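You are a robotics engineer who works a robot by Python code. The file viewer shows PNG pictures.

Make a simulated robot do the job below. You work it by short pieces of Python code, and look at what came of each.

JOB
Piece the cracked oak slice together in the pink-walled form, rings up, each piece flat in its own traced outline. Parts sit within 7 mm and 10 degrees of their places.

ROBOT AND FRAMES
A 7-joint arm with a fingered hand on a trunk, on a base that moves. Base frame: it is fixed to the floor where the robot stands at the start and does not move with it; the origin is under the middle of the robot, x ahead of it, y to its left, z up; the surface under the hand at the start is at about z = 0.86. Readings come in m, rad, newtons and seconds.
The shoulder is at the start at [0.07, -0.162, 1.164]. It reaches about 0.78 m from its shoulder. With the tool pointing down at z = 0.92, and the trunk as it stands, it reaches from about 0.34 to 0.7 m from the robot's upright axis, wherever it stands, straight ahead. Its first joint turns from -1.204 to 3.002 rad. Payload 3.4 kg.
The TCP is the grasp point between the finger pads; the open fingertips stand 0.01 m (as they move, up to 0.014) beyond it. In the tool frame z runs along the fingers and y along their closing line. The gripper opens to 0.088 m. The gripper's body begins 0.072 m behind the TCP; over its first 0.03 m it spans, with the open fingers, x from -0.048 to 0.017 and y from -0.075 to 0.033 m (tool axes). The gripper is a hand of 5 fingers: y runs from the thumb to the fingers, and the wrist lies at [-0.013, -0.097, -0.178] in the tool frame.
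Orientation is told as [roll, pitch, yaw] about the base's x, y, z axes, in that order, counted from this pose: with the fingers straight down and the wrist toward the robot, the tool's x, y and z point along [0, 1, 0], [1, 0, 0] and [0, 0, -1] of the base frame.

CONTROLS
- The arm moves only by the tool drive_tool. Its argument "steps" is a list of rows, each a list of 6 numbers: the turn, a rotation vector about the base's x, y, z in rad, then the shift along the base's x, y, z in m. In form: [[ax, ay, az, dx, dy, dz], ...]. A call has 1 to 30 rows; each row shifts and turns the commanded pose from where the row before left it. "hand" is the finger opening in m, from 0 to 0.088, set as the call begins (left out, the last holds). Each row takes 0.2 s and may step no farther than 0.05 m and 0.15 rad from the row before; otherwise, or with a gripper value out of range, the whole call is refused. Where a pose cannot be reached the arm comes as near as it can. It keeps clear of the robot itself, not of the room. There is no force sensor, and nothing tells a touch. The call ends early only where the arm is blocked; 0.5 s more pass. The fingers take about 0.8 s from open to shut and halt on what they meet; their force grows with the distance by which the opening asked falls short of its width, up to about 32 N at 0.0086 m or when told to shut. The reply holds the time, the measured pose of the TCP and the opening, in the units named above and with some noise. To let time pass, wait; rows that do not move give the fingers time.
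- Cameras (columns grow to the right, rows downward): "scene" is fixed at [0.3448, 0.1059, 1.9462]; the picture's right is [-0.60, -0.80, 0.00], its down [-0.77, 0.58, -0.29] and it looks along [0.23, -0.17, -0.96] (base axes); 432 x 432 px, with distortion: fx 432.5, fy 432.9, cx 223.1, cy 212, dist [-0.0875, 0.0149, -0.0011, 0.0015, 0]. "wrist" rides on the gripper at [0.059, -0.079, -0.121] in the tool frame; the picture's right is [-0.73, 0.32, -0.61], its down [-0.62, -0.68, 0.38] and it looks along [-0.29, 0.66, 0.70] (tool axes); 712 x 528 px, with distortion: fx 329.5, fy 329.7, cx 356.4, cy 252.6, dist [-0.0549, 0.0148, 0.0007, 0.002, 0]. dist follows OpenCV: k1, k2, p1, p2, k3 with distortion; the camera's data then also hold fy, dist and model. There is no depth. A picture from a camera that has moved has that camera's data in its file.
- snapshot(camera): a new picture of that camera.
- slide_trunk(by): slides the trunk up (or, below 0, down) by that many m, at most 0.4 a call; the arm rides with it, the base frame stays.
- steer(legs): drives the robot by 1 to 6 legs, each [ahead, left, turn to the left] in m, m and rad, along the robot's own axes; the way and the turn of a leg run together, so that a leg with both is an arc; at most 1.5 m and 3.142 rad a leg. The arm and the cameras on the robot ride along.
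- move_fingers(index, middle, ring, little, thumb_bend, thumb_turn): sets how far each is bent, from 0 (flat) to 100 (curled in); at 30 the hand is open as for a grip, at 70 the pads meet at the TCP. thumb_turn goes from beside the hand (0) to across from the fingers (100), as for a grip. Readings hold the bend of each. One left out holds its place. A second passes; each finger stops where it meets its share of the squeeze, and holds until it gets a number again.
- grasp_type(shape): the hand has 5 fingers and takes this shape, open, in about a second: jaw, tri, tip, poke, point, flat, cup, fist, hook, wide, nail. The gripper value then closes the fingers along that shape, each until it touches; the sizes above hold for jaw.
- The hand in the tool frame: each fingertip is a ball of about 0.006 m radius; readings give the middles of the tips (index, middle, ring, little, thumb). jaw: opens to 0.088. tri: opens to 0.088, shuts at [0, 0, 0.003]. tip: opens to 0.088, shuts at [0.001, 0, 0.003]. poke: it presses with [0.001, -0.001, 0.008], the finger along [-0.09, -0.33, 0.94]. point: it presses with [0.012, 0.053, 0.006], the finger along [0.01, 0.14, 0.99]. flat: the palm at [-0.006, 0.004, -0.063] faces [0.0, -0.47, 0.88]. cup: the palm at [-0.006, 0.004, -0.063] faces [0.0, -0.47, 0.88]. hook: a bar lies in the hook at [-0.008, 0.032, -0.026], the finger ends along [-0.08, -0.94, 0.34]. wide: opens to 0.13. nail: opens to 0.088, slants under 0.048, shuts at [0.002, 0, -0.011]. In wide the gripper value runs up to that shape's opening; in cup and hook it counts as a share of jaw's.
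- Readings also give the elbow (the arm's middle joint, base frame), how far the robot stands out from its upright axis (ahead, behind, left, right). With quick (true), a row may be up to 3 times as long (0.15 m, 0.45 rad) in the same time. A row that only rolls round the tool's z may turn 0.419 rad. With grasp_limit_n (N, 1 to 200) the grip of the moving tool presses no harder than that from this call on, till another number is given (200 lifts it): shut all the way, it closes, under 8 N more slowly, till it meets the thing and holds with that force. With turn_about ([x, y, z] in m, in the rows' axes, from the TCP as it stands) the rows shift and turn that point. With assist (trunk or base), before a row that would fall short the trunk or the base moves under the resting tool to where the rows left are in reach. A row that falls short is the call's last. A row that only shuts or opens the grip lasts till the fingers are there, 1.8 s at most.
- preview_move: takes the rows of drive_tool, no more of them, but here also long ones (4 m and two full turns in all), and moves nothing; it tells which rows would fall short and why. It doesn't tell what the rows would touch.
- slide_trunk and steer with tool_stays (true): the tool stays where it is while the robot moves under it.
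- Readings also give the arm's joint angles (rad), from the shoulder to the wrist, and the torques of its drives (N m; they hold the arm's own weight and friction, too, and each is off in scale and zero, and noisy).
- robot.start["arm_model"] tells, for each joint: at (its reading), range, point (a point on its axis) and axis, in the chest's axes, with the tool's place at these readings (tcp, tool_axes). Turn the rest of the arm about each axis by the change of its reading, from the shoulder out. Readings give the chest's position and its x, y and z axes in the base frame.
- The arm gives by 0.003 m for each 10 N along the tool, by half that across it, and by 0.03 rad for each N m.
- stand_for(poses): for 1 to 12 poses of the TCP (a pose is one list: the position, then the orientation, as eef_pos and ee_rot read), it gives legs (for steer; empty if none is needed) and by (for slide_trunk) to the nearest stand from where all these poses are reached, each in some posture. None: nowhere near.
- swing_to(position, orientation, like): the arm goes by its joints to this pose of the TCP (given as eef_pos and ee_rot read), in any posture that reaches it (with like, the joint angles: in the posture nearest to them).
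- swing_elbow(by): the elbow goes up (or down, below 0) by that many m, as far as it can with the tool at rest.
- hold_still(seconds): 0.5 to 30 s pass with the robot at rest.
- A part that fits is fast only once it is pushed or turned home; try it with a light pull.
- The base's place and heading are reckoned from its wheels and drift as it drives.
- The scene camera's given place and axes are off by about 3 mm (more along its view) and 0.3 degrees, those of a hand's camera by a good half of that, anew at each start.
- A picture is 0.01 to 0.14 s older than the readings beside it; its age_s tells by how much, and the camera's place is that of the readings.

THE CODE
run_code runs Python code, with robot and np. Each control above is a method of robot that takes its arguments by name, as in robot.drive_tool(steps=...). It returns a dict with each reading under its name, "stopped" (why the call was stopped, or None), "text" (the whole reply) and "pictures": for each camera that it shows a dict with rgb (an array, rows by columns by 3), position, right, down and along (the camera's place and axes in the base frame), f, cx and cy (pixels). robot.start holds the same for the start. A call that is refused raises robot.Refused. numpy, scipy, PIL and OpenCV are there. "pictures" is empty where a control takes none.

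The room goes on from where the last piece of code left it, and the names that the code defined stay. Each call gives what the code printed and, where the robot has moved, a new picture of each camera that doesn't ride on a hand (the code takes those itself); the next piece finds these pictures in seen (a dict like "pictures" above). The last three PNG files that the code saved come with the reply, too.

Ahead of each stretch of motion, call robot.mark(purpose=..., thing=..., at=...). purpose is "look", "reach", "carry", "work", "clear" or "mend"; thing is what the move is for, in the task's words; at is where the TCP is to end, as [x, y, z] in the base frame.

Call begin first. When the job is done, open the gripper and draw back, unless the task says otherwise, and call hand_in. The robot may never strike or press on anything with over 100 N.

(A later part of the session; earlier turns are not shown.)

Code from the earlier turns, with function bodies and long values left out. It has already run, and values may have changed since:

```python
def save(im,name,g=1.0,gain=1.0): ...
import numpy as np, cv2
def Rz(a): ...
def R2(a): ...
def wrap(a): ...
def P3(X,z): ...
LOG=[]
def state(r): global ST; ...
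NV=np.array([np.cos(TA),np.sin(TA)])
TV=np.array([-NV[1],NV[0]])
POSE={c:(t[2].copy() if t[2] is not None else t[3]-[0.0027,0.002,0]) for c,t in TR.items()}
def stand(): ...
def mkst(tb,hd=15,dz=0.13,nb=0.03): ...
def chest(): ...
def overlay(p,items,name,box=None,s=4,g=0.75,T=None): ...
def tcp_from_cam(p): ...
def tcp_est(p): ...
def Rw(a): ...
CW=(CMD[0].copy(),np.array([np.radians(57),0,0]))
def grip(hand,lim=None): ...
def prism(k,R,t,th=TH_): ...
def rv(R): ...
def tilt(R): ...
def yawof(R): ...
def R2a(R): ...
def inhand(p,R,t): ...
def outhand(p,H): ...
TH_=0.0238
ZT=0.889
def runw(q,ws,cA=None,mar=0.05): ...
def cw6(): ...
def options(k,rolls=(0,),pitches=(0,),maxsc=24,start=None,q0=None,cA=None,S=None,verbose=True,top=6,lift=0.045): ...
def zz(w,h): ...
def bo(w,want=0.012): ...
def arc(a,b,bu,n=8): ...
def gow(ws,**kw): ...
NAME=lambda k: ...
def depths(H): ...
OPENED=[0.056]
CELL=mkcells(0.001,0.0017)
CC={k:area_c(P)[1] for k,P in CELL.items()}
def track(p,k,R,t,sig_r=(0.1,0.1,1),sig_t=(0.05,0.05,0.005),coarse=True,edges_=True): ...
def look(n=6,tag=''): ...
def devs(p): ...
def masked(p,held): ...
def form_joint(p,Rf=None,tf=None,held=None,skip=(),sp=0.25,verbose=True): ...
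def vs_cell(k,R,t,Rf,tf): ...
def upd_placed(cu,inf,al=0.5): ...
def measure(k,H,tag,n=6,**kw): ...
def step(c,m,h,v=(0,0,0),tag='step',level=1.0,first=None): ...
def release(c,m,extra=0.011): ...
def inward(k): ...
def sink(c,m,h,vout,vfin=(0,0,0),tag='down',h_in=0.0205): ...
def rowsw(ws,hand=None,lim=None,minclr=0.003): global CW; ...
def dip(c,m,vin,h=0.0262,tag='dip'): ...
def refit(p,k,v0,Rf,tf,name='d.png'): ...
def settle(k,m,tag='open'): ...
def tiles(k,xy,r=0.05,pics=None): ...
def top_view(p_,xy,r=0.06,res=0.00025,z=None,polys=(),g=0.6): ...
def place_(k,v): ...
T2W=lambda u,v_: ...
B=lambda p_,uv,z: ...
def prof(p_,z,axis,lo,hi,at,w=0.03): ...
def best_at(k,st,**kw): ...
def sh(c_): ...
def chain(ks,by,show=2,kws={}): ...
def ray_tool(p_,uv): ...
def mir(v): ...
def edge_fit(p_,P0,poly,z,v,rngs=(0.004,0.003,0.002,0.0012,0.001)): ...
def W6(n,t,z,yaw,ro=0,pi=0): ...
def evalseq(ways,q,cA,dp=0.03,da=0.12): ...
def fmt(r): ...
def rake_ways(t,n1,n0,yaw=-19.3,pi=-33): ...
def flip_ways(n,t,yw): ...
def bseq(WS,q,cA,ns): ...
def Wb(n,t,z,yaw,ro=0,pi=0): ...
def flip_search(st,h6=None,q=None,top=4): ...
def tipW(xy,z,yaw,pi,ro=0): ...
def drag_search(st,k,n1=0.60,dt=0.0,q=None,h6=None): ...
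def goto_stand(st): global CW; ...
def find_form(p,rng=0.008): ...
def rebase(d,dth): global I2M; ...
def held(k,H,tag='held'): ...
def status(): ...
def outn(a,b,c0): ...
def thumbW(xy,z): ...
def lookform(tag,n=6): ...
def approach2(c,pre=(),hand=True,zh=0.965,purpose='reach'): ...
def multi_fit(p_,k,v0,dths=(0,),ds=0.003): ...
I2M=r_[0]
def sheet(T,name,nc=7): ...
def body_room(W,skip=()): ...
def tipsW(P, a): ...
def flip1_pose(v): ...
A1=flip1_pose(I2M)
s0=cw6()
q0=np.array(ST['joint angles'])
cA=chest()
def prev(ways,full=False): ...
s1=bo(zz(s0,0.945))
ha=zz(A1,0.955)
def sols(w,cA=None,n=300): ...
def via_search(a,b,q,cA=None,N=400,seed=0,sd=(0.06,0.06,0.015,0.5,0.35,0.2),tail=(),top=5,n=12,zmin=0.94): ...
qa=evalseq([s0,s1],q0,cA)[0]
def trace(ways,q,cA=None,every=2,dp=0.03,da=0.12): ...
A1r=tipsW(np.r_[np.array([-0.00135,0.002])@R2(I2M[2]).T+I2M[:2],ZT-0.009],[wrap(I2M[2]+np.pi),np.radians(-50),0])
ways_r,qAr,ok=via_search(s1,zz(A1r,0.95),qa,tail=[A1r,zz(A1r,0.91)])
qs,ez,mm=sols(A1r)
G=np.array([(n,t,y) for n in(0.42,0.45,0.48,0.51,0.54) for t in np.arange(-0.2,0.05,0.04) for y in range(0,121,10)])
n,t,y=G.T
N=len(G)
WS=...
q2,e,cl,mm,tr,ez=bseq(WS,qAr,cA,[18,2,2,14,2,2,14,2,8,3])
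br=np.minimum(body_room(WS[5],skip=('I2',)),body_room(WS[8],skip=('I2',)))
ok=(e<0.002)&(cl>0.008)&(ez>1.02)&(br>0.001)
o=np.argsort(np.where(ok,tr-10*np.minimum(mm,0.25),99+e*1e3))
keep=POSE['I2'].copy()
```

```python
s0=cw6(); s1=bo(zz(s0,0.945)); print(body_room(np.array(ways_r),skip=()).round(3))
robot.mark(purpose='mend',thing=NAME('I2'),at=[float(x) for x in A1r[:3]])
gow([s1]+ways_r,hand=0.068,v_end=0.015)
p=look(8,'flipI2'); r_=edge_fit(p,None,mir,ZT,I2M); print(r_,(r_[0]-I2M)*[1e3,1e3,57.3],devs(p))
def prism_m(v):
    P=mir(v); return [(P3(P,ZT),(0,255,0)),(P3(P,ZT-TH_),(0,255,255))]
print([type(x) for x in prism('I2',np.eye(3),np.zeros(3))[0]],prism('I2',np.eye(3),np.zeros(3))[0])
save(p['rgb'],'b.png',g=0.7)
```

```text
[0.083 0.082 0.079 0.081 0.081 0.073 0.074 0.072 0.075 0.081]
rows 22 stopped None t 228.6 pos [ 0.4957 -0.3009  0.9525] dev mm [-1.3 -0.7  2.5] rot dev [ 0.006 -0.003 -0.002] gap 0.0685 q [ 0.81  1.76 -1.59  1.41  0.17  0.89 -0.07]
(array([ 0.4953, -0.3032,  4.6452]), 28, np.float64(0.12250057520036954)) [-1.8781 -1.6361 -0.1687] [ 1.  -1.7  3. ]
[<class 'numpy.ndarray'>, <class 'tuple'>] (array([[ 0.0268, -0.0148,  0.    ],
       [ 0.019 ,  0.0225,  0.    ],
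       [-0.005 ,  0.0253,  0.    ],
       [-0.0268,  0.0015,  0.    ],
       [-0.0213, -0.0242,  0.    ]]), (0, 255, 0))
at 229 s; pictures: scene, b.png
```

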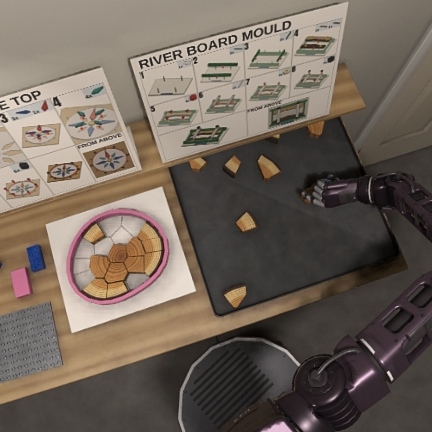

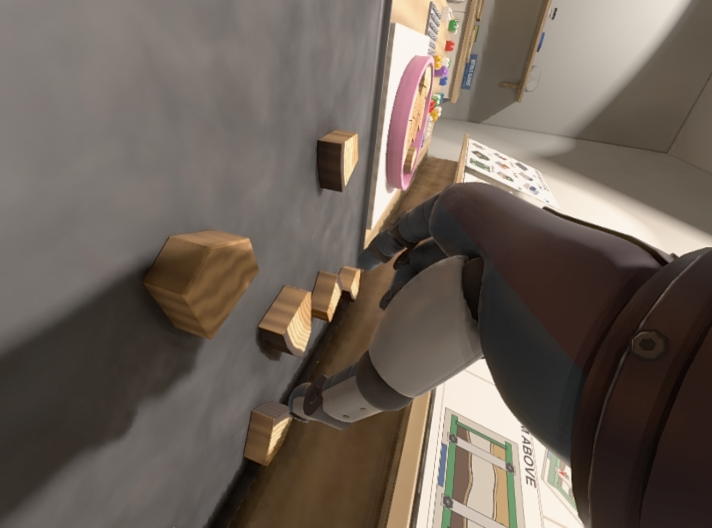

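```python
I2M=(I2M+2*r_[0])/3
xt,Rt=tcp_est(p); off=xt-CW[0]; print('off',off*1e3)
P_=np.r_[np.array([-0.00135,0.0012])@R2(I2M[2]).T+I2M[:2],ZT-0.009]
w=tipsW(P_,[wrap(I2M[2]+np.pi),np.radians(-50),0]); w[:3]-=off*[1,1,0.7]; print(w,body_room(w,skip=('I2',)))
gow([zz(w,w[2]+0.018),w])
p=look(5,'atI2'); overlay(p,prism_m(I2M),'a.png',box=(240,170,460,430),s=4,g=0.65)
xt,Rt=tcp_est(p); ft=np.array(ST['fingertips'])[[0,4]]@Rt.T+xt; print('tips in piece axes mm',(((ft[:,:2]-I2M[:2])@R2(I2M[2]))*1e3).round(1),'depth',((ZT-ft[:,2])*1e3).round(1))
```

```text
off [-0.1667 -1.2109  2.7493]
[ 0.4951 -0.3     0.88    1.5046 -0.8727  0.    ] [0.0113]
rows 5 stopped None t 230.0 pos [ 0.4945 -0.3016  0.8805] dev mm [-0.6 -1.6  0.5] rot dev [ 0.005 -0.004  0.   ] gap 0.0685 q [ 0.75  1.59 -1.74  1.24  0.38  0.94 -0.3 ]
tips in piece axes mm [[-40.1   2.4]
 [ 40.2  -0.1]] depth [10.1  9.3]
at 230 s; pictures: scene, a.png
```

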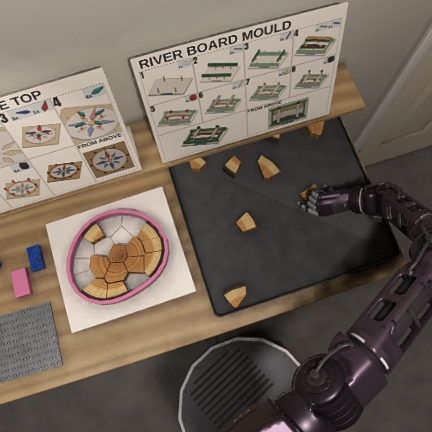

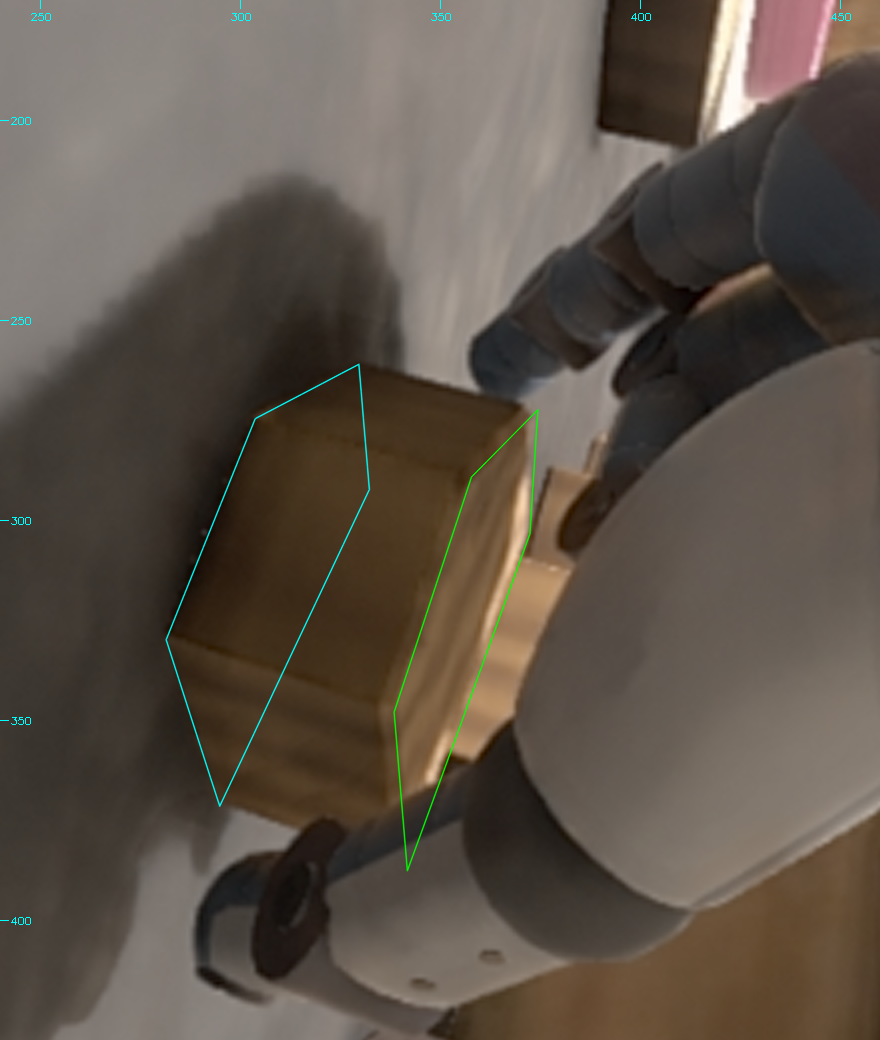

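```python
grip(0.0,5)
p=look(5,'closedI2m'); overlay(p,prism_m(I2M),'a.png',box=(240,170,460,430),s=4,g=0.65); PCL=p
s0=cw6(); YF=25.; SP=0.48*NV-0.08*TV
B1=tipsW(np.r_[SP,0.865+0.0186+0.012],np.radians([YF,40,0]))
q0=np.array(ST['joint angles']); qa=evalseq([s0,zz(s0,0.902)],q0,chest())[0]
ways1,qB,ok=via_search(zz(s0,0.902),B1,qa,sd=(0.015,0.015,0.003,0.25,0.25,0.03),zmin=0.905,tail=[zz(B1,0.886),tipsW(np.r_[SP,0.912],np.radians([YF,35,0])),tipsW(np.r_[SP,0.922],np.radians([YF,-55,0])),tipsW(np.r_[SP,0.884],np.radians([YF,-55,0])),tipsW(np.r_[SP,0.898],np.radians([YF,-55,0])),tipsW(np.r_[SP,0.898],np.radians([YF,35,0]))],N=200)
print(np.array(ways1).round(3),body_room(np.array(ways1),skip=('I2',)).round(3))
print(prev([zz(s0,0.902)]+ways1[1::2]+[zz(B1,0.886),tipsW(np.r_[SP,0.912],np.radians([YF,35,0])),tipsW(np.r_[SP,0.922],np.radians([YF,-55,0])),tipsW(np.r_[SP,0.884],np.radians([YF,-55,0])),tipsW(np.r_[SP,0.898],np.radians([YF,-55,0])),tipsW(np.r_[SP,0.898],np.radians([YF,35,0]))],True))
```

```text
grip t 231.9 None gap 0.0449 index [-0.0001  0.0294  0.0027] thumb [-0.0002 -0.028   0.0015] bend [48.0, 96.0, 98.0, 99.0, 50.0, 100.0] pos [0.4943, -0.3017, 0.8808]
ok [-8. -4.  5. -1.  1. -3.] e0 c130 m0.14 tr8.7 L0.29 ez1.19 [ 0.53  1.63 -1.37  1.31 -0.14  1.01  1.83]
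ok [-28. -10.   4.  -8.  11.  -0.] e0 c131 m0.14 tr8.7 L0.29 ez1.19 [ 0.45  1.63 -1.3   1.31 -0.13  1.01  1.83]
ok [-38.  -5.   2.   7.   2.  -1.] e0 c134 m0.14 tr8.7 L0.30 ez1.19 [ 0.52  1.63 -1.36  1.31 -0.14  1.01  1.83]
ok [ -7. -18.   5.  -7.   5.  -0.] e0 c125 m0.14 tr8.8 L0.29 ez1.19 [ 0.48  1.63 -1.32  1.31 -0.13  1.01  1.83]
ok [ 5.  6.  2.  3. -5. -3.] e0 c129 m0.14 tr8.8 L0.29 ez1.19 [ 0.55  1.63 -1.39  1.31 -0.14  1.01  1.83]
[[ 0.485 -0.295  0.904  1.393 -0.708 -0.016]
 [ 0.476 -0.289  0.905  1.283 -0.545 -0.029]
 [ 0.468 -0.284  0.905  1.174 -0.383 -0.037]
 [ 0.46  -0.278  0.906  1.065 -0.224 -0.043]
 [ 0.453 -0.271  0.905  0.958 -0.066 -0.045]
 [ 0.447 -0.265  0.905  0.852  0.091 -0.043]
 [ 0.441 -0.258  0.904  0.746  0.245 -0.037]
 [ 0.436 -0.251  0.902  0.642  0.398 -0.029]
 [ 0.431 -0.244  0.9    0.539  0.549 -0.016]
 [ 0.427 -0.236  0.898  0.436  0.698  0.   ]] [0.053 0.06  0.064 0.067 0.068 0.067 0.063 0.053 0.042 0.03 ]
every row is in reach
fingertips at the last pose, as now bent (base frame): [[0.452, -0.224, 0.9], [0.437, -0.267, 0.934], [0.441, -0.282, 0.932], [0.444, -0.291, 0.931], [0.401, -0.248, 0.901]]
at 232 s; pictures: scene, a.png
```

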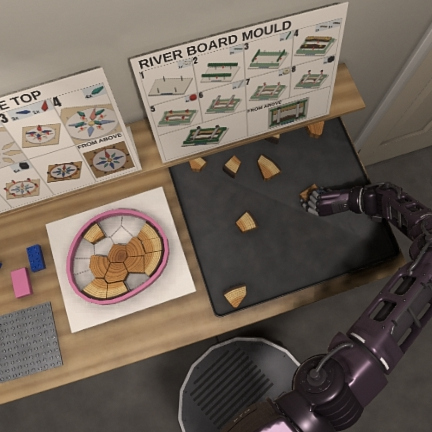

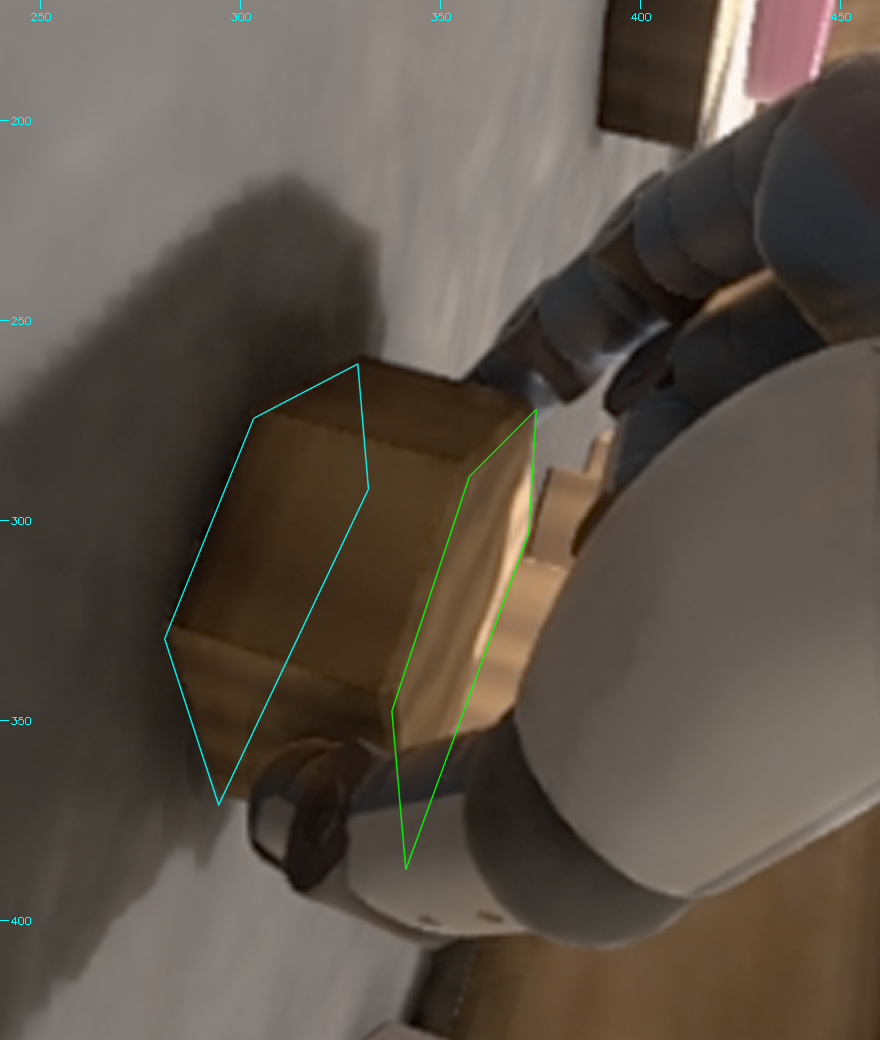

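```python
Rud=Rz(I2M[2])@np.diag([1,-1,-1.])@Rz(np.radians(-12)); tud=np.r_[I2M[:2]+0.0013*np.array([np.cos(1.5046),np.sin(1.5046)]),ZT-TH_-0.0006]
HF=inhand(PCL,Rud,tud)
robot.mark(purpose='mend',thing=NAME('I2'),at=[float(SP[0]),float(SP[1]),0.887])
gow([zz(s0,0.902)]+ways1,v0=0.008,v_end=0.006,wmax=0.11)
p=look(5,'rolledI2'); R,t=outhand(p,HF); overlay(p,prism('I2',R,t),'a.png',box=(240,170,460,430),s=4,g=0.65)
V=np.r_[P3(CELL['I2']-CC['I2'],0),P3(CELL['I2']-CC['I2'],-TH_)]@R.T+t; print('corner heights over tray',((V[:,2]-0.8652)*1e3).round(1),devs(p))
```

```text
rows 21 stopped None t 236.5 pos [ 0.4271 -0.2367  0.8998] dev mm [-0.3 -0.8  1.9] rot dev [ 0.002  0.002 -0.008] gap 0.0449 q [ 0.44  1.58 -1.29  1.21 -0.11  1.13  1.86]
corner heights over tray [14.8 52.9 60.7 41.9 15.6 14.7 52.7 60.5 41.7 15.4] [ 0.6 -0.   2.1]
at 237 s; pictures: scene, a.png
```

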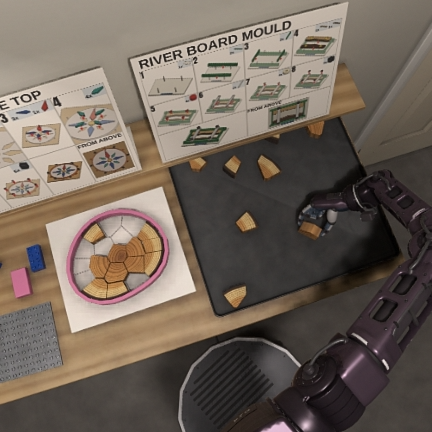

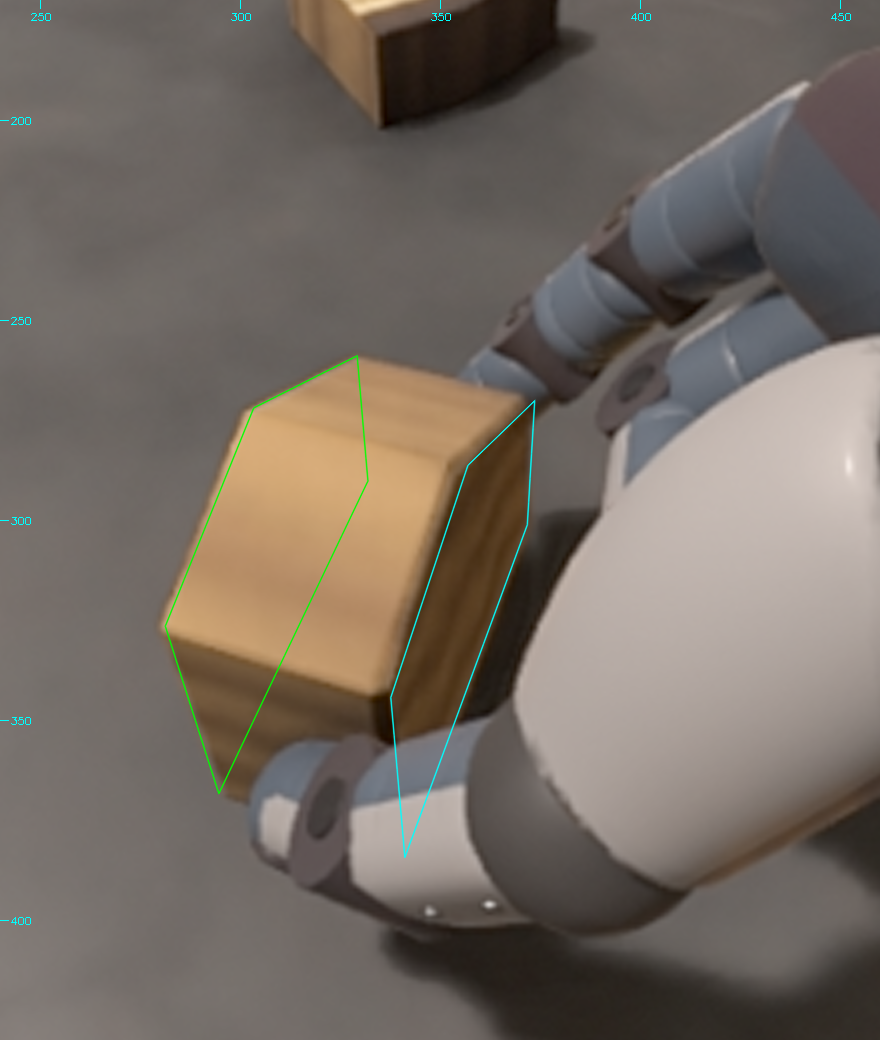

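```python
s0=cw6(); gow([zz(s0,s0[2]-0.0135)],v0=0.005,v_end=0.004,acc=0.004)
p0=look(4,'downI2s'); Rs,ts=outhand(p0,HF)
grip(0.068); OPENED[0]=0.068
p=look(6,'standI2'); overlay(p,prism('I2',Rs,ts),'a.png',box=(240,170,460,430),s=4,g=0.65); print(ts,Rs.round(3))
```

```text
rows 3 stopped None t 237.5 pos [ 0.427  -0.2365  0.8866] dev mm [-0.4 -0.6  2.2] rot dev [ 0.001  0.    -0.007] gap 0.0449 q [ 0.42  1.54 -1.29  1.17 -0.11  1.13  1.84]
grip t 238.8 None gap 0.0709 index [0.0003 0.0404 0.0037] thumb [ 0.0005 -0.0409  0.0028] bend [39.0, 93.0, 96.0, 97.0, 37.0, 100.0] pos [0.427, -0.2364, 0.8868]
[ 0.4197 -0.2203  0.8863] [[-0.888 -0.188 -0.419]
 [-0.409 -0.095  0.908]
 [-0.21   0.978  0.007]]
at 239 s; pictures: scene, a.png
```

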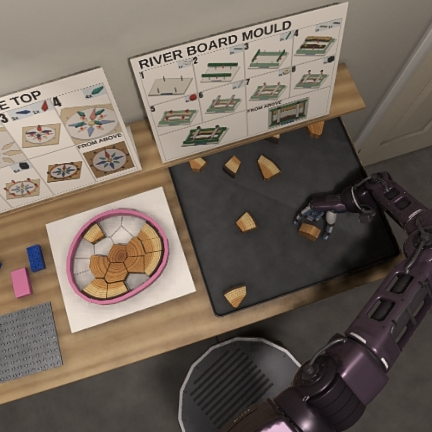

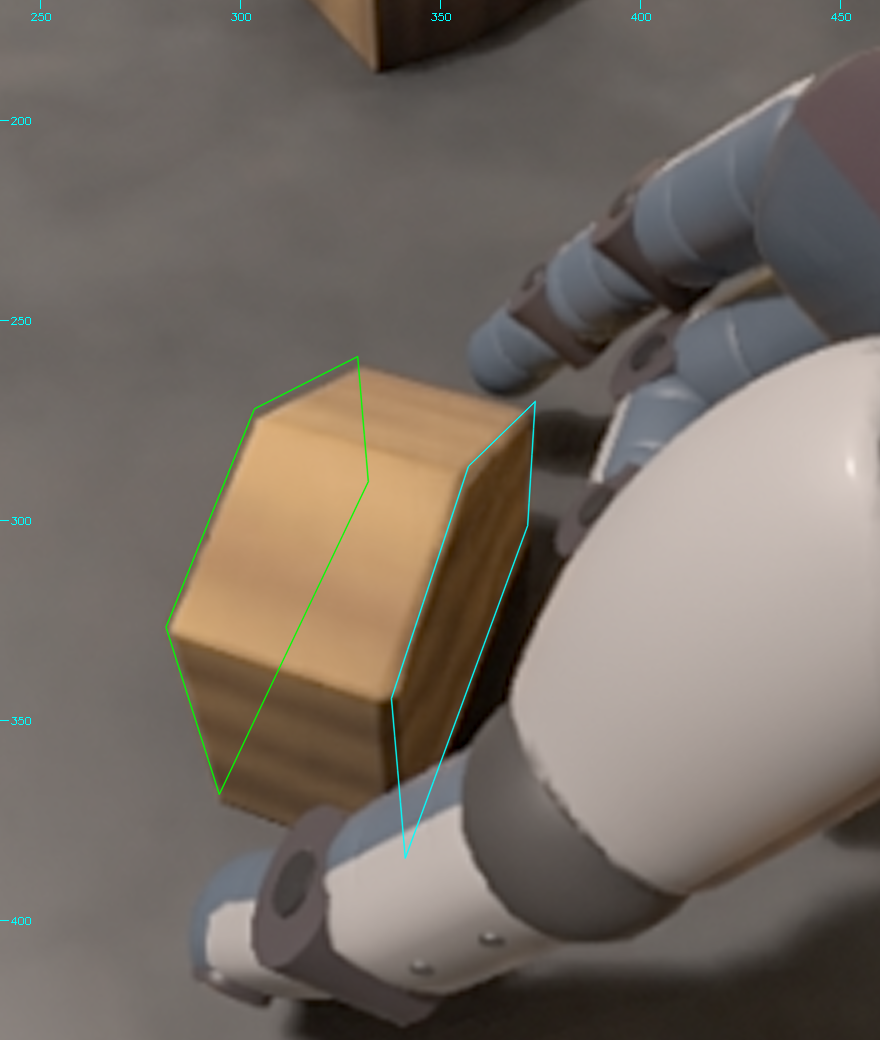

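```python
ts=ts-[0,0,0.0012]
Xs=np.r_[Rs[:2,2]/np.linalg.norm(Rs[:2,2]),0]     # way the ring face looks
def pinch2(R,t): return t+R@np.r_[R2(np.radians(12))@np.array([-0.00135,-0.0008]),-0.009]
P2=pinch2(Rs,ts); s0=cw6(); M0=s0[:3]+Rw(s0[3:])@[0,0,0.003]; print(P2,M0)
ways=[tipsW(M0+[0,0,0.012],np.radians([YF,38,0]))]+[tipsW(M0+[0,0,0.022]+(P2-M0+Xs*0.005)*[1,1,0]*f_,np.radians([YF,25-80*f_,0])) for f_ in np.linspace(0,1,6)]
print(body_room(np.array(ways),skip=('I2',)).round(3))
robot.mark(purpose='mend',thing=NAME('I2'),at=[float(x) for x in P2])
gow(ways,v0=0.01,v_end=0.008)
p=look(6,'ringsI2'); R,t,info=track(p,'I2',Rs,ts,sig_r=(0.03,0.03,0.1),sig_t=(0.004,0.004,0.002)); print(info,((t-ts)*1e3).round(1),rv(R@Rs.T),devs(p))
overlay(p,prism('I2',R,t),'a.png',s=4,g=0.6)
```

```text
[ 0.4247 -0.2279  0.8843] [ 0.4266 -0.2342  0.8821]
[0.031 0.055 0.07  0.072 0.067 0.058 0.025]
rows 16 stopped None t 242.4 pos [ 0.4199 -0.2221  0.9076] dev mm [-1.7 -1.   1.8] rot dev [ 0.002 -0.005 -0.003] gap 0.0708 q [ 0.39  1.66 -1.59  2.35 -0.64 -1.28  1.16]
{'ncc': 0.97, 'nt': 247, 'ne': 53, 'et': 0.028, 'ee': 0.16, 'sd': array([6.31, 3.84, 6.73, 0.27, 0.2 , 0.11])} [-2.9  0.1 -0.4] [-0.03  0.84 -1.51] [-1.7 -2.8  2.7]
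at 242 s; pictures: scene, a.png
```

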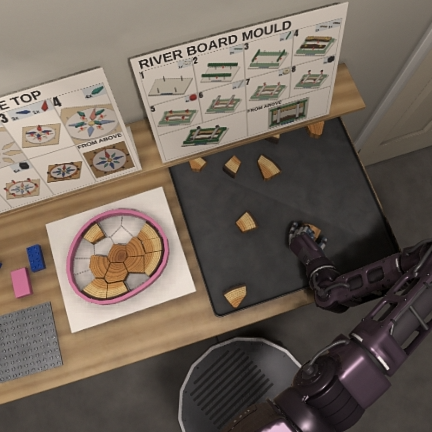

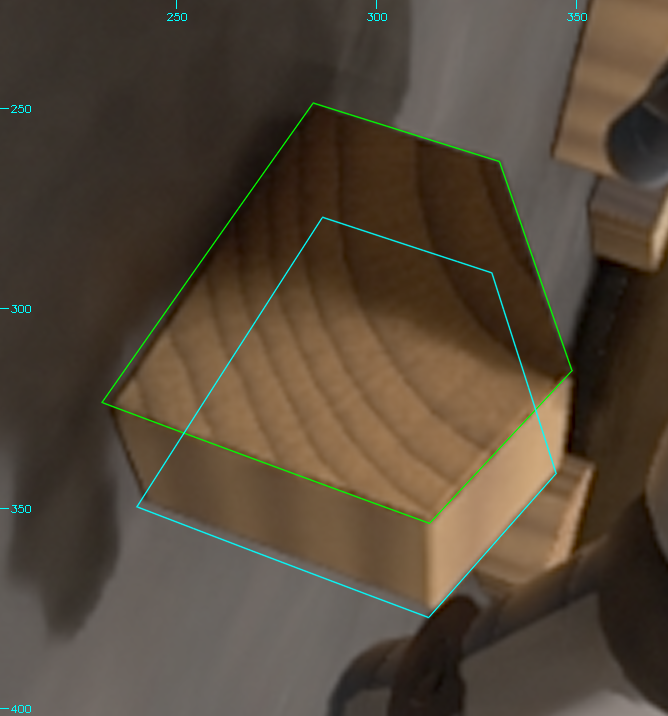

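```python
xt,Rt=tcp_from_cam(p); P2=t+R@np.r_[R2(np.radians(12))@np.array([-0.00135,-0.0005]),-0.0088]
uax=R@np.r_[R2(np.radians(12))@np.array([1.,0]),0]; yawg=np.arctan2(-uax[1],-uax[0]); dyaw=wrap(yawg-R2a(Rt)[0]); a=cw6()[3:]+[dyaw,0,0]
w=tipsW(P2,a); w[:3]+=CW[0]-xt; w[2]+=0.0006; print(P2,np.degrees(dyaw),w,body_room(w+[0,0,0.002,0,0,0],skip=('I2',)))
wv=w.copy(); wv[:3]+=Xs*0.004+[0,0,0.005]
gow([wv,w],v0=0.006,v_end=0.004,acc=0.005,blend=0.003)
grip(0.0,5)
p=look(6,'closedI2s'); R,t,info=track(p,'I2',R,t,sig_r=(0.03,0.03,0.1),sig_t=(0.004,0.004,0.002)); H=inhand(p,R,t); print(info,depths(H).round(1),devs(p),rv(R@Rs.T))
ft=(np.array(ST['fingertips'])[[0,4]]-H[1])@H[0]; print('tips in piece axes',((ft[:,:2]@R2(np.radians(12)))*1e3).round(1))
overlay(p,prism('I2',R,t),'a.png',s=4,g=0.6)
```

```text
[ 0.4215 -0.2277  0.8841] -1.550504105284821 [ 0.4222 -0.2226  0.8837  0.4093 -0.9599  0.    ] [0.0047]
rows 4 stopped None t 243.6 pos [ 0.4216 -0.2242  0.8862] dev mm [-0.6 -1.6  2.5] rot dev [ 0.004 -0.005 -0.004] gap 0.0708 q [ 0.38  1.59 -1.6   2.28 -0.63 -1.31  1.19]
grip t 245.9 None gap 0.0453 index [0.0001 0.0199 0.0033] thumb [ 0.     -0.0383  0.0033] bend [57.0, 96.0, 98.0, 99.0, 43.0, 99.0] pos [0.4216, -0.2243, 0.8864]
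{'ncc': 0.65, 'nt': 68, 'ne': 39, 'et': 0.194, 'ee': 0.213, 'sd': array([17.42, 14.13, 31.45,  0.8 ,  0.55,  0.31])} [12.9  7.7] [-1.  -2.1  2.3] [0.16 1.71 3.6 ]
tips in piece axes [[-24.9  -0.1]
 [ 33.1  -1.8]]
at 246 s; pictures: scene, a.png
```

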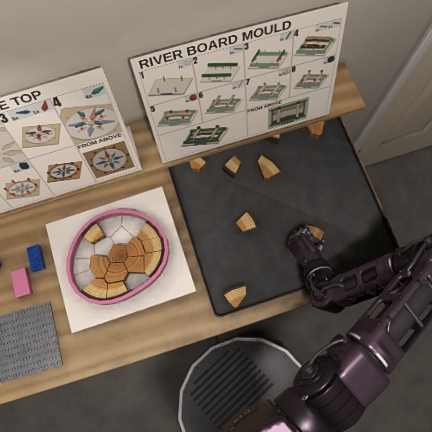

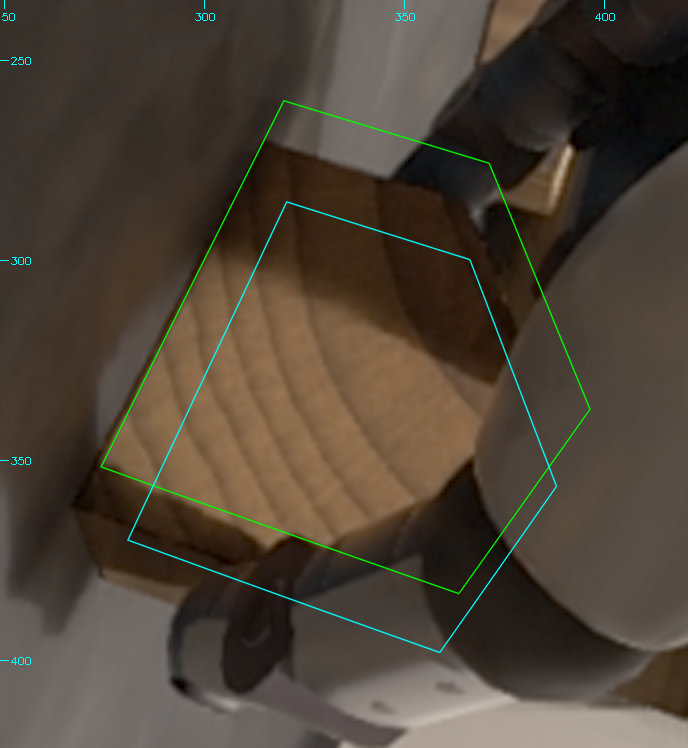

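```python
R0_=Rs.copy(); t0_=np.r_[P2[:2],0]+ (ts-pinch2(Rs,ts))*[1,1,0]+[0,0,ts[2]]; ft=np.array(ST['fingertips'])[[0,4]]; xt,Rt=tcp_from_cam(p)
t0_=t0_+((xt+Rt@ft.mean(0))-P2)*[1,1,0]
R,t,info=track(p,'I2',Rz(np.radians(-1.5))@Rs,t0_,sig_r=(0.03,0.03,0.1),sig_t=(0.004,0.004,0.002)); H=inhand(p,R,t); print(info,depths(H).round(1),rv(R@Rs.T))
ft=(ft-H[1])@H[0]; print('tips in piece axes',((ft[:,:2]@R2(np.radians(12)))*1e3).round(1))
overlay(p,prism('I2',R,t),'a.png',s=4,g=0.6); print(ST['joint torques'])
q0=np.array(ST['joint angles']); s0=cw6(); qa=evalseq([s0,zz(s0,0.902)],q0,chest())[0]
G=np.array([(n,t,y) for n in(0.42,0.45,0.48,0.51,0.54) for t in np.arange(-0.2,0.05,0.04) for y in range(-30,131,10)]); n,t,y=G.T; N=len(G)
WS=[np.tile(zz(s0,0.902),(N,1)),Wb(n,t,0.90,y,33),Wb(n,t,0.883,y,33),Wb(n,t,0.93,y,15)]
q2,e,cl,mm,tr,ez=bseq(WS,qa,chest(),[18,2,4])
ok=(e<0.002)&(cl>0.008)&(ez>1.02)&(np.linalg.norm(WS[2][:,:2]-POSE['O10'][:2],axis=1)>0.10)
for yy in range(-30,131,10):
    i=np.where(ok&(y==yy))[0]
    if len(i): j=i[np.argmin(tr[i]-6*np.minimum(mm[i],0.2))]; print(yy,len(i),G[j].round(2),'m%.2f tr%.1f'%(mm[j],tr[j]),q2[j].round(2))
```

```text
{'ncc': 0.91, 'nt': 165, 'ne': 50, 'et': 0.043, 'ee': 0.28, 'sd': array([13.71,  9.75, 10.04,  0.4 ,  0.31,  0.15])} [10.8  5.6] [-1.96  0.8   3.56]
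tips in piece axes [[-29.6   0.8]
 [ 28.4  -0.8]]
[2.31, 8.22, 2.49, 1.46, -0.47, -0.41, 0.08]
-30 26 [  0.54  -0.16 -30.  ] m0.18 tr3.7 [ 0.48  1.91 -1.37  1.75  0.49 -0.03  1.79]
-20 28 [  0.54  -0.08 -20.  ] m0.18 tr3.1 [ 0.53  1.85 -1.29  1.91  0.74 -0.18  1.41]
-10 28 [  0.51  -0.04 -10.  ] m0.17 tr3.0 [ 0.51  1.87 -1.29  2.04  0.6  -0.16  1.43]
0 29 [ 0.48 -0.04  0.  ] m0.17 tr3.0 [ 0.43  1.93 -1.3   2.05  0.29  0.01  1.61]
10 28 [ 0.45  0.   10.  ] m0.15 tr2.8 [ 0.38  1.92 -1.25  2.17  0.23 -0.    1.54]
20 24 [ 0.42  0.   20.  ] m0.15 tr2.8 [ 0.42  1.95 -1.33  2.18 -0.05  0.12  1.66]
30 20 [ 0.42  0.   30.  ] m0.15 tr3.0 [ 0.31  1.94 -1.21  2.11 -0.15  0.27  1.66]
40 16 [ 0.42  0.   40.  ] m0.16 tr3.2 [ 0.27  1.91 -1.13  2.05 -0.31  0.42  1.71]
50 11 [ 0.42  0.   50.  ] m0.17 tr3.3 [ 0.31  1.86 -1.1   1.98 -0.49  0.58  1.76]
60 7 [ 0.42  0.   60.  ] m0.17 tr3.5 [ 0.45  1.79 -1.13  1.93 -0.66  0.76  1.8 ]
70 6 [ 0.42  0.   70.  ] m0.16 tr3.6 [ 0.66  1.72 -1.25  1.88 -0.79  0.94  1.8 ]
80 5 [ 0.42  0.   80.  ] m0.05 tr3.8 [ 0.91  1.65 -1.42  1.84 -0.88  1.1   1.76]
90 4 [ 0.42  0.04 90.  ] m0.05 tr4.5 [ 1.23  1.53 -1.68  1.87 -0.97  1.17  1.81]
100 3 [  0.42   0.04 100.  ] m0.05 tr4.7 [ 1.63  1.46 -2.09  1.85 -0.96  1.23  1.7 ]
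110 1 [  0.42   0.04 110.  ] m0.05 tr5.0 [ 1.84  1.37 -2.34  1.83 -0.93  1.26  1.56]
120 1 [  0.42   0.04 120.  ] m0.05 tr5.3 [ 1.92  1.28 -2.47  1.82 -0.92  1.28  1.44]
at 246 s; pictures: a.png
```

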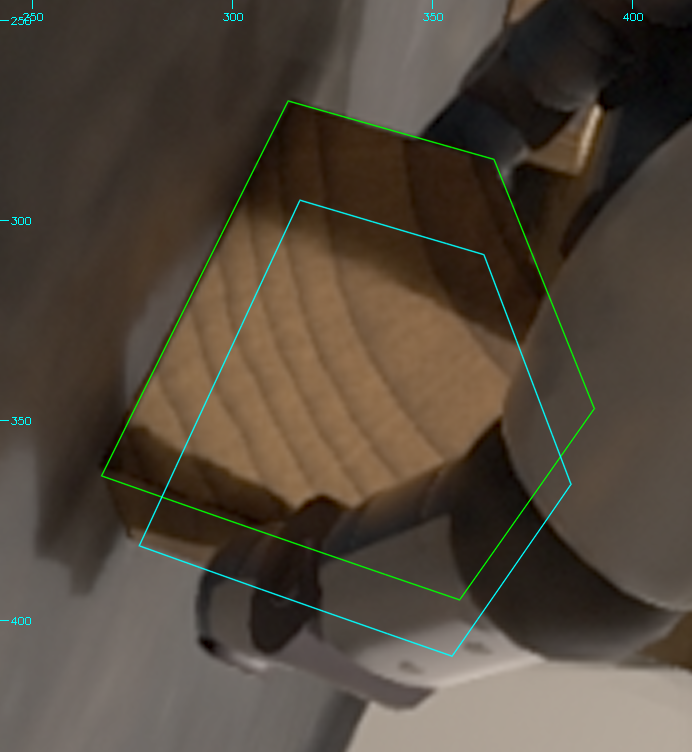

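```python
keep=POSE['I2'].copy(); STL=mkst(0.42,0,0.10)
def lay_pose(xy,th,h):
    Rp=Rz(th); tp=np.r_[xy,ZT+h]; Rt=Rp@H[0].T; return np.r_[tp-Rt@H[1],R2a(Rt)]
for (n_,t_,yw) in [(0.54,-0.08,-20),(0.48,-0.04,0),(0.45,-0.04,20),(0.45,-0.04,40),(0.43,-0.02,55),(0.43,0,70)]:
    xy=n_*NV+t_*TV; th=np.radians(yw+168); w=lay_pose(xy,th,0.0)
    r=evalseq([zz(s0,0.902),zz(w,0.90),w,zz(w,0.91),np.r_[w[:2],0.945,w[3],0,0]],qa,chest()); POSE['I2']=np.r_[xy,th]
    print((n_,t_,yw),np.degrees(w[3:]).round(),fmt(r),'L:',sh(best_at('I2',STL,maxsc=18)))
    o=options('I2',start=np.r_[w[:2],0.945,w[3],0,0],q0=r[0],top=3,maxsc=18)
POSE['I2']=keep
```

```text
(0.54, -0.08, -20) [-22.  36.   5.] e  2 c106 m0.14 tr 6.5 ez1.23 L: -125>  87 d14 s-2 F 26
I2  BAD pick   55 place  -93 ro   0 pi   0 bu 0 dev 14 sc 15 s -2 w 44 drop 0 clr  29 mar 0.05 trav 11.9 err   0  86 cost 214.6 ['I1', 'O3']
(0.48, -0.04, 0) [-2. 36.  5.] e  0 c159 m0.17 tr 5.1 ez1.23 L: -105>  87 d14 s-2 F 25
I2  BAD pick -180 place   12 ro   0 pi   0 bu 1 dev  0 sc  0 s -1 w 49 drop 1 clr  39 mar 0.05 trav  9.7 err  16 119 cost 236.0 ['I3', 'O2']
(0.45, -0.04, 20) [18. 36.  5.] e  0 c172 m0.17 tr 4.7 ez1.24 L:  -85>  87 d14 s-2 F 20
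I2  BAD pick -160 place   12 ro   0 pi   0 bu 1 dev  0 sc  0 s -1 w 49 drop 1 clr  42 mar 0.05 trav  9.6 err  34 119 cost 235.9 ['I3', 'O2']
(0.45, -0.04, 40) [38. 36.  5.] e  1 c135 m0.17 tr 6.2 ez1.18 L:  -65>  87 d14 s-2 F 20
I2  BAD pick -140 place   12 ro   0 pi   0 bu 1 dev  0 sc  0 s -1 w 49 drop 1 clr  42 mar 0.05 trav  9.4 err  65 119 cost 235.8 ['I3', 'O2']
(0.43, -0.02, 55) [53. 36.  5.] e  1 c125 m0.05 tr 6.4 ez1.23 L:  -50>  87 d14 s-2 F 21
I2  BAD pick  -47 place   90 ro   0 pi   0 bu 0 dev 11 sc 13 s -3 w 43 drop 0 clr   1 mar 0.05 trav  7.7 err  34  25 cost 157.4 ['I1', 'O3']
(0.43, 0, 70) [68. 36.  5.] e 16 c101 m0.05 tr 6.2 ez1.24 L: -104>  18 d 6 s-0 d 19
I2  BAD pick  -32 place   90 ro   0 pi   0 bu 0 dev 11 sc 13 s -3 w 43 drop 0 clr   1 mar 0.05 trav  7.6 err  36  27 cost 159.0 ['I1', 'O3']
at 246 s; pictures: none, as the robot has not moved
```

```python
xy2=0.45*NV-0.03*TV; th2=np.radians(30+168); w=lay_pose(xy2,th2,0.0); wh=zz(w,w[2]+0.010); print(w)
ways=[zz(s0,0.897)]+[zz(s0+(w-s0)*f_,0.903) for f_ in np.linspace(0.1,0.9,5)]+[wh]
low=[]
for x in ways:
    Rt=Rw(x[3:]); V=(np.r_[P3(CELL['I2']-CC['I2'],0),P3(CELL['I2']-CC['I2'],-TH_)]@H[0].T+H[1])@Rt.T+x[:3]; low.append(V[:,2].min()-0.8652)
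print(np.round(low,3),body_room(np.array(ways),skip=('I2',)).round(3),fmt(evalseq([s0]+ways,q0,chest())))
robot.mark(purpose='mend',thing=NAME('I2'),at=[float(x) for x in w[:3]])
gow(ways,v0=0.006,v_end=0.006,wmax=0.12)
H=held('I2',H); R,t=outhand(LOG[-1],H); print(t,devs(LOG[-1]))
```

```text
[ 0.4245 -0.174   0.8826  0.4942  0.6305  0.0908]
[0.01  0.014 0.011 0.01  0.012 0.017 0.01 ] [0.016 0.045 0.061 0.069 0.064 0.047 0.027] e  0 c161 m0.12 tr 3.4 ez1.21
rows 17 stopped None t 249.8 pos [ 0.4246 -0.1758  0.8943] dev mm [ 0.1 -1.8  1.7] rot dev [ 0.004  0.002 -0.004] gap 0.0439 q [-0.53  1.76 -0.46  1.56 -0.01  0.8   1.81]
 piece {'ncc': 0.98, 'nt': 217, 'ne': 48, 'et': 0.027, 'ee': 0.172} slip [ 0.12 -0.16  0.07] [ 1.55 -0.84  1.88] tilt [1.9  1.67] depth [9.2 6.8]
[ 0.4146 -0.1783  0.9   ] [-0.  -1.3  1. ]
at 250 s; pictures: scene, b.png
```

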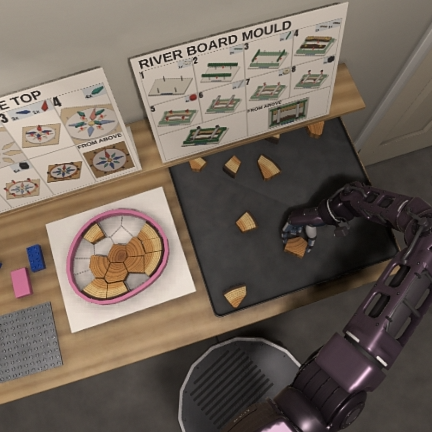

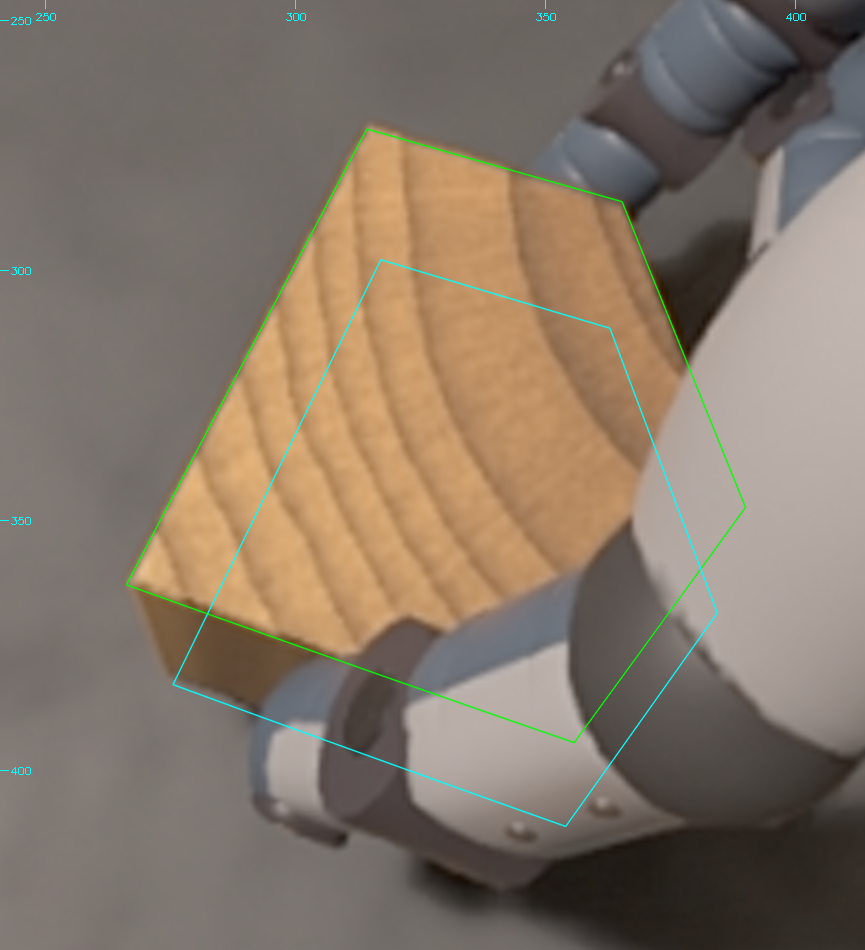

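```python
xt,Rt=tcp_from_cam(LOG[-1]); w=lay_pose(t[:2],yawof(R),0.0015); w[:3]+=CW[0]-xt; w[3]=cw6()[3]+wrap(w[3]-cw6()[3]); print((w-cw6()).round(4))
gow([w],v0=0.005,v_end=0.004,acc=0.004)
robot.mark(purpose='clear',thing=NAME('I2'),at=[float(w[0]),float(w[1]),0.93])
grip(0.068); OPENED[0]=0.068
p=look(6,'laidI2'); R,t,info=track(p,'I2',Rz(yawof(R)),np.r_[t[:2],ZT],sig_r=(0.02,0.02,1),sig_t=(0.05,0.05,0.002)); print(info,t,tilt(R),np.degrees(yawof(R)))
POSE['I2']=np.r_[t[:2],yawof(R)]; overlay(p,prism('I2',R,t),'a.png',s=4,g=0.6)
```

```text
[ 0.0002  0.0002 -0.0091 -0.0033  0.0154 -0.0413]
rows 3 stopped None t 250.8 pos [ 0.4248 -0.1757  0.8852] dev mm [ 0.1 -1.8  1.7] rot dev [-0.004  0.002  0.   ] gap 0.0439 q [-0.55  1.69 -0.41  1.52 -0.04  0.83  1.8 ]
grip t 252.1 None gap 0.0702 index [0.     0.04   0.0035] thumb [ 0.0006 -0.041   0.0037] bend [38.0, 93.0, 97.0, 97.0, 38.0, 99.0] pos [0.4248, -0.1758, 0.8852]
{'ncc': 0.98, 'nt': 216, 'ne': 49, 'et': 0.032, 'ee': 0.212, 'sd': array([8.86, 8.6 , 2.53, 0.09, 0.17, 0.29])} [ 0.4155 -0.1782  0.8884] [-0.4   1.32] -162.503196084187
at 252 s; pictures: scene, a.png
```

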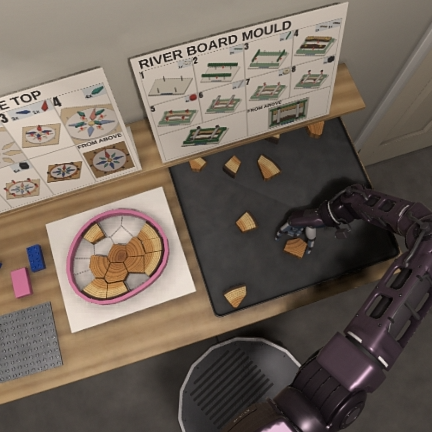

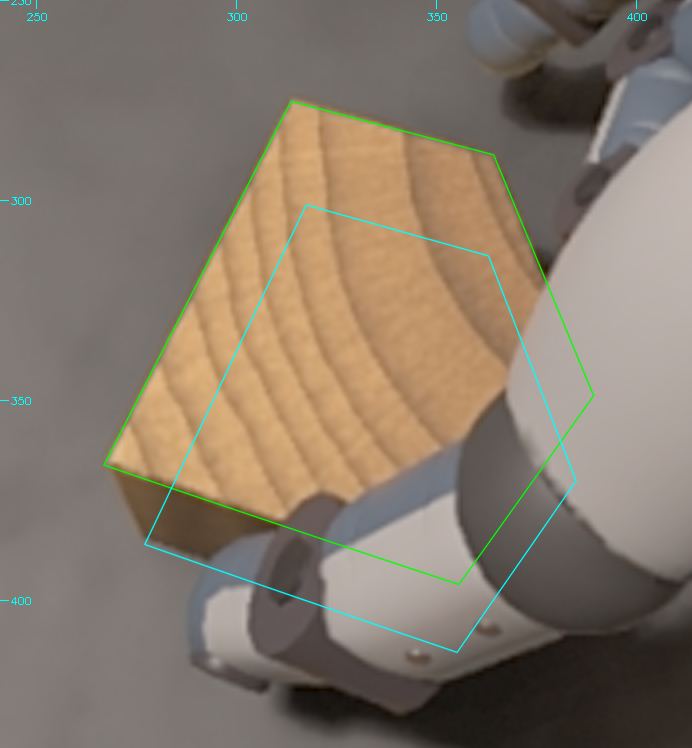

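```python
STS={'R':stand(),'M2':mkst(0.30,0,0.10),'L2':mkst(0.36,-10,0.11),'L1':mkst(0.43,0,0.10)}
END={'O7':(0.60,0.145),'O11':(0.625,0.02),'O3':(0.55,-0.03),'O12':(0.60,-0.085),'I1':(0.56,-0.15)}
print(' '*10,'   |   '.join('%-18s'%k for k in STS))
for k in ['O10','O2','I2']: print('%-4s     '%k,' | '.join(sh(best_at(k,st,maxsc=18)) for st in STS.values()))
for k,(n_,t_) in END.items():
    keep=POSE[k].copy()
    for dth in (-40,-20,0,20,40):
        POSE[k]=np.r_[n_*NV+t_*TV,keep[2]+np.radians(dth)]
        print('%-4s %4d'%(k,dth),' | '.join(sh(best_at(k,st,maxsc=18)) for st in STS.values()))
    POSE[k]=keep
```

```text
R                    |   M2                   |   L2                   |   L1                
O10                              |                        |  -81>  99 d11 s-0 W 28 |  -90>  90 d 2 s-0 W 19
O2                               |                        |   11>   6 d 9 s 8 W 29 |   11>   6 d 9 s 8 W 28
I2                               |  -76>  87 d14 s-2 F 25 |  -76>  87 d14 s-2 F 22 |  -76>  87 d14 s-2 F 20
O7    -40  -21> -90 d 8 s 7 W 28 |   48> -21 d18 s-0 W 35 |   48> -21 d18 s-0 W 35 |   48> -21 d18 s-0 W 36
O7    -20   -1> -90 d 8 s 7 W 28 |   68> -21 d18 s-0 W 36 |   68> -21 d18 s-0 W 36 |   68> -21 d18 s-0 W 37
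O7      0   19> -90 d 8 s 7 W 28 |   88> -21 d18 s-0 W 36 |                        |                       
O7     20   39> -90 d 8 s 7 W 30 |                        |                        |                       
O7     40   59> -90 d 8 s 7 W 31 |  -52> 159 d18 s-0 W 35 |  -52> 159 d18 s-0 W 34 |  -52> 159 d18 s-0 W 34
O11   -40   58>  51 d 4 s-0 W 15 |   58>  51 d 4 s-0 W 17 |  -20> -27 d10 s-0 F 17 |  -20> -27 d10 s-0 F 19
O11   -20    0> -27 d10 s-0 F 18 |    0> -27 d10 s-0 F 18 |    0> -27 d10 s-0 F 19 |    0> -27 d10 s-0 F 21
O11     0   20> -27 d10 s-0 F 19 |   20> -27 d10 s-0 F 20 |   20> -27 d10 s-0 F 20 |   14> -33 d16 s-0 F 28
O11    20   40> -27 d10 s-0 F 20 |   40> -27 d10 s-0 F 21 |                        |                       
O11    40   60> -27 d10 s-0 F 21 |   60> -27 d10 s-0 F 22 |                        |                       
O3    -40  -33>  36 d15 s-0 d 23 |  -33>  36 d15 s-0 d 23 |  -33>  36 d15 s-0 d 22 |  -33>  36 d15 s-0 d 23
O3    -20  -13>  36 d15 s-0 d 22 |  -13>  36 d15 s-0 d 23 |  -13>  36 d15 s-0 d 22 | -121> -72 d 7 s 8 W 27
O3      0    7>  36 d15 s-0 d 23 |    7>  36 d15 s-0 d 23 |    7>  36 d15 s-0 d 23 | -101> -72 d 7 s 8 W 26
O3     20   27>  36 d15 s-0 d 23 |  -81> -72 d 7 s 8 W 27 |   27>  36 d15 s-0 d 24 |  -81> -72 d 7 s 8 W 26
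O3     40   47>  36 d15 s-0 d 24 |  -61> -72 d 7 s 8 W 27 |   47>  36 d15 s-0 d 25 |  -61> -72 d 7 s 8 W 27
O12   -40                        |  -13> -54 d17 s-0 d 32 |  -13> -54 d17 s-0 d 33 |                       
O12   -20                        |    7> -54 d17 s-0 d 34 |    7> -54 d17 s-0 d 34 |                       
O12     0                        |   27> -54 d17 s-0 d 35 |                        |                       
O12    20                        |                        |                        |                       
O12    40                        |                        |                        |                       
I1    -40                        | -103>  72 d11 s-6 F 25 | -103>  72 d11 s-6 F 22 | -103>  72 d11 s-6 F 21
I1    -20  -80>  75 d14 s-4 F 26 |  -83>  72 d11 s-6 F 20 |  -83>  72 d11 s-6 F 20 |  -83>  72 d11 s-6 F 20
I1      0  -63>  72 d11 s-6 F 20 |  -63>  72 d11 s-6 F 20 |  -63>  72 d11 s-6 F 19 |  -63>  72 d11 s-6 F 20
I1     20  -43>  72 d11 s-6 F 19 |  -43>  72 d11 s-6 F 19 |  -43>  72 d11 s-6 F 19 |  -43>  72 d11 s-6 F 25
I1     40  -23>  72 d11 s-6 F 19 |  -23>  72 d11 s-6 F 20 |  -23>  72 d11 s-6 F 20 |  -47>  48 d16 s 2 d 33
at 252 s; pictures: none, as the robot has not moved
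```

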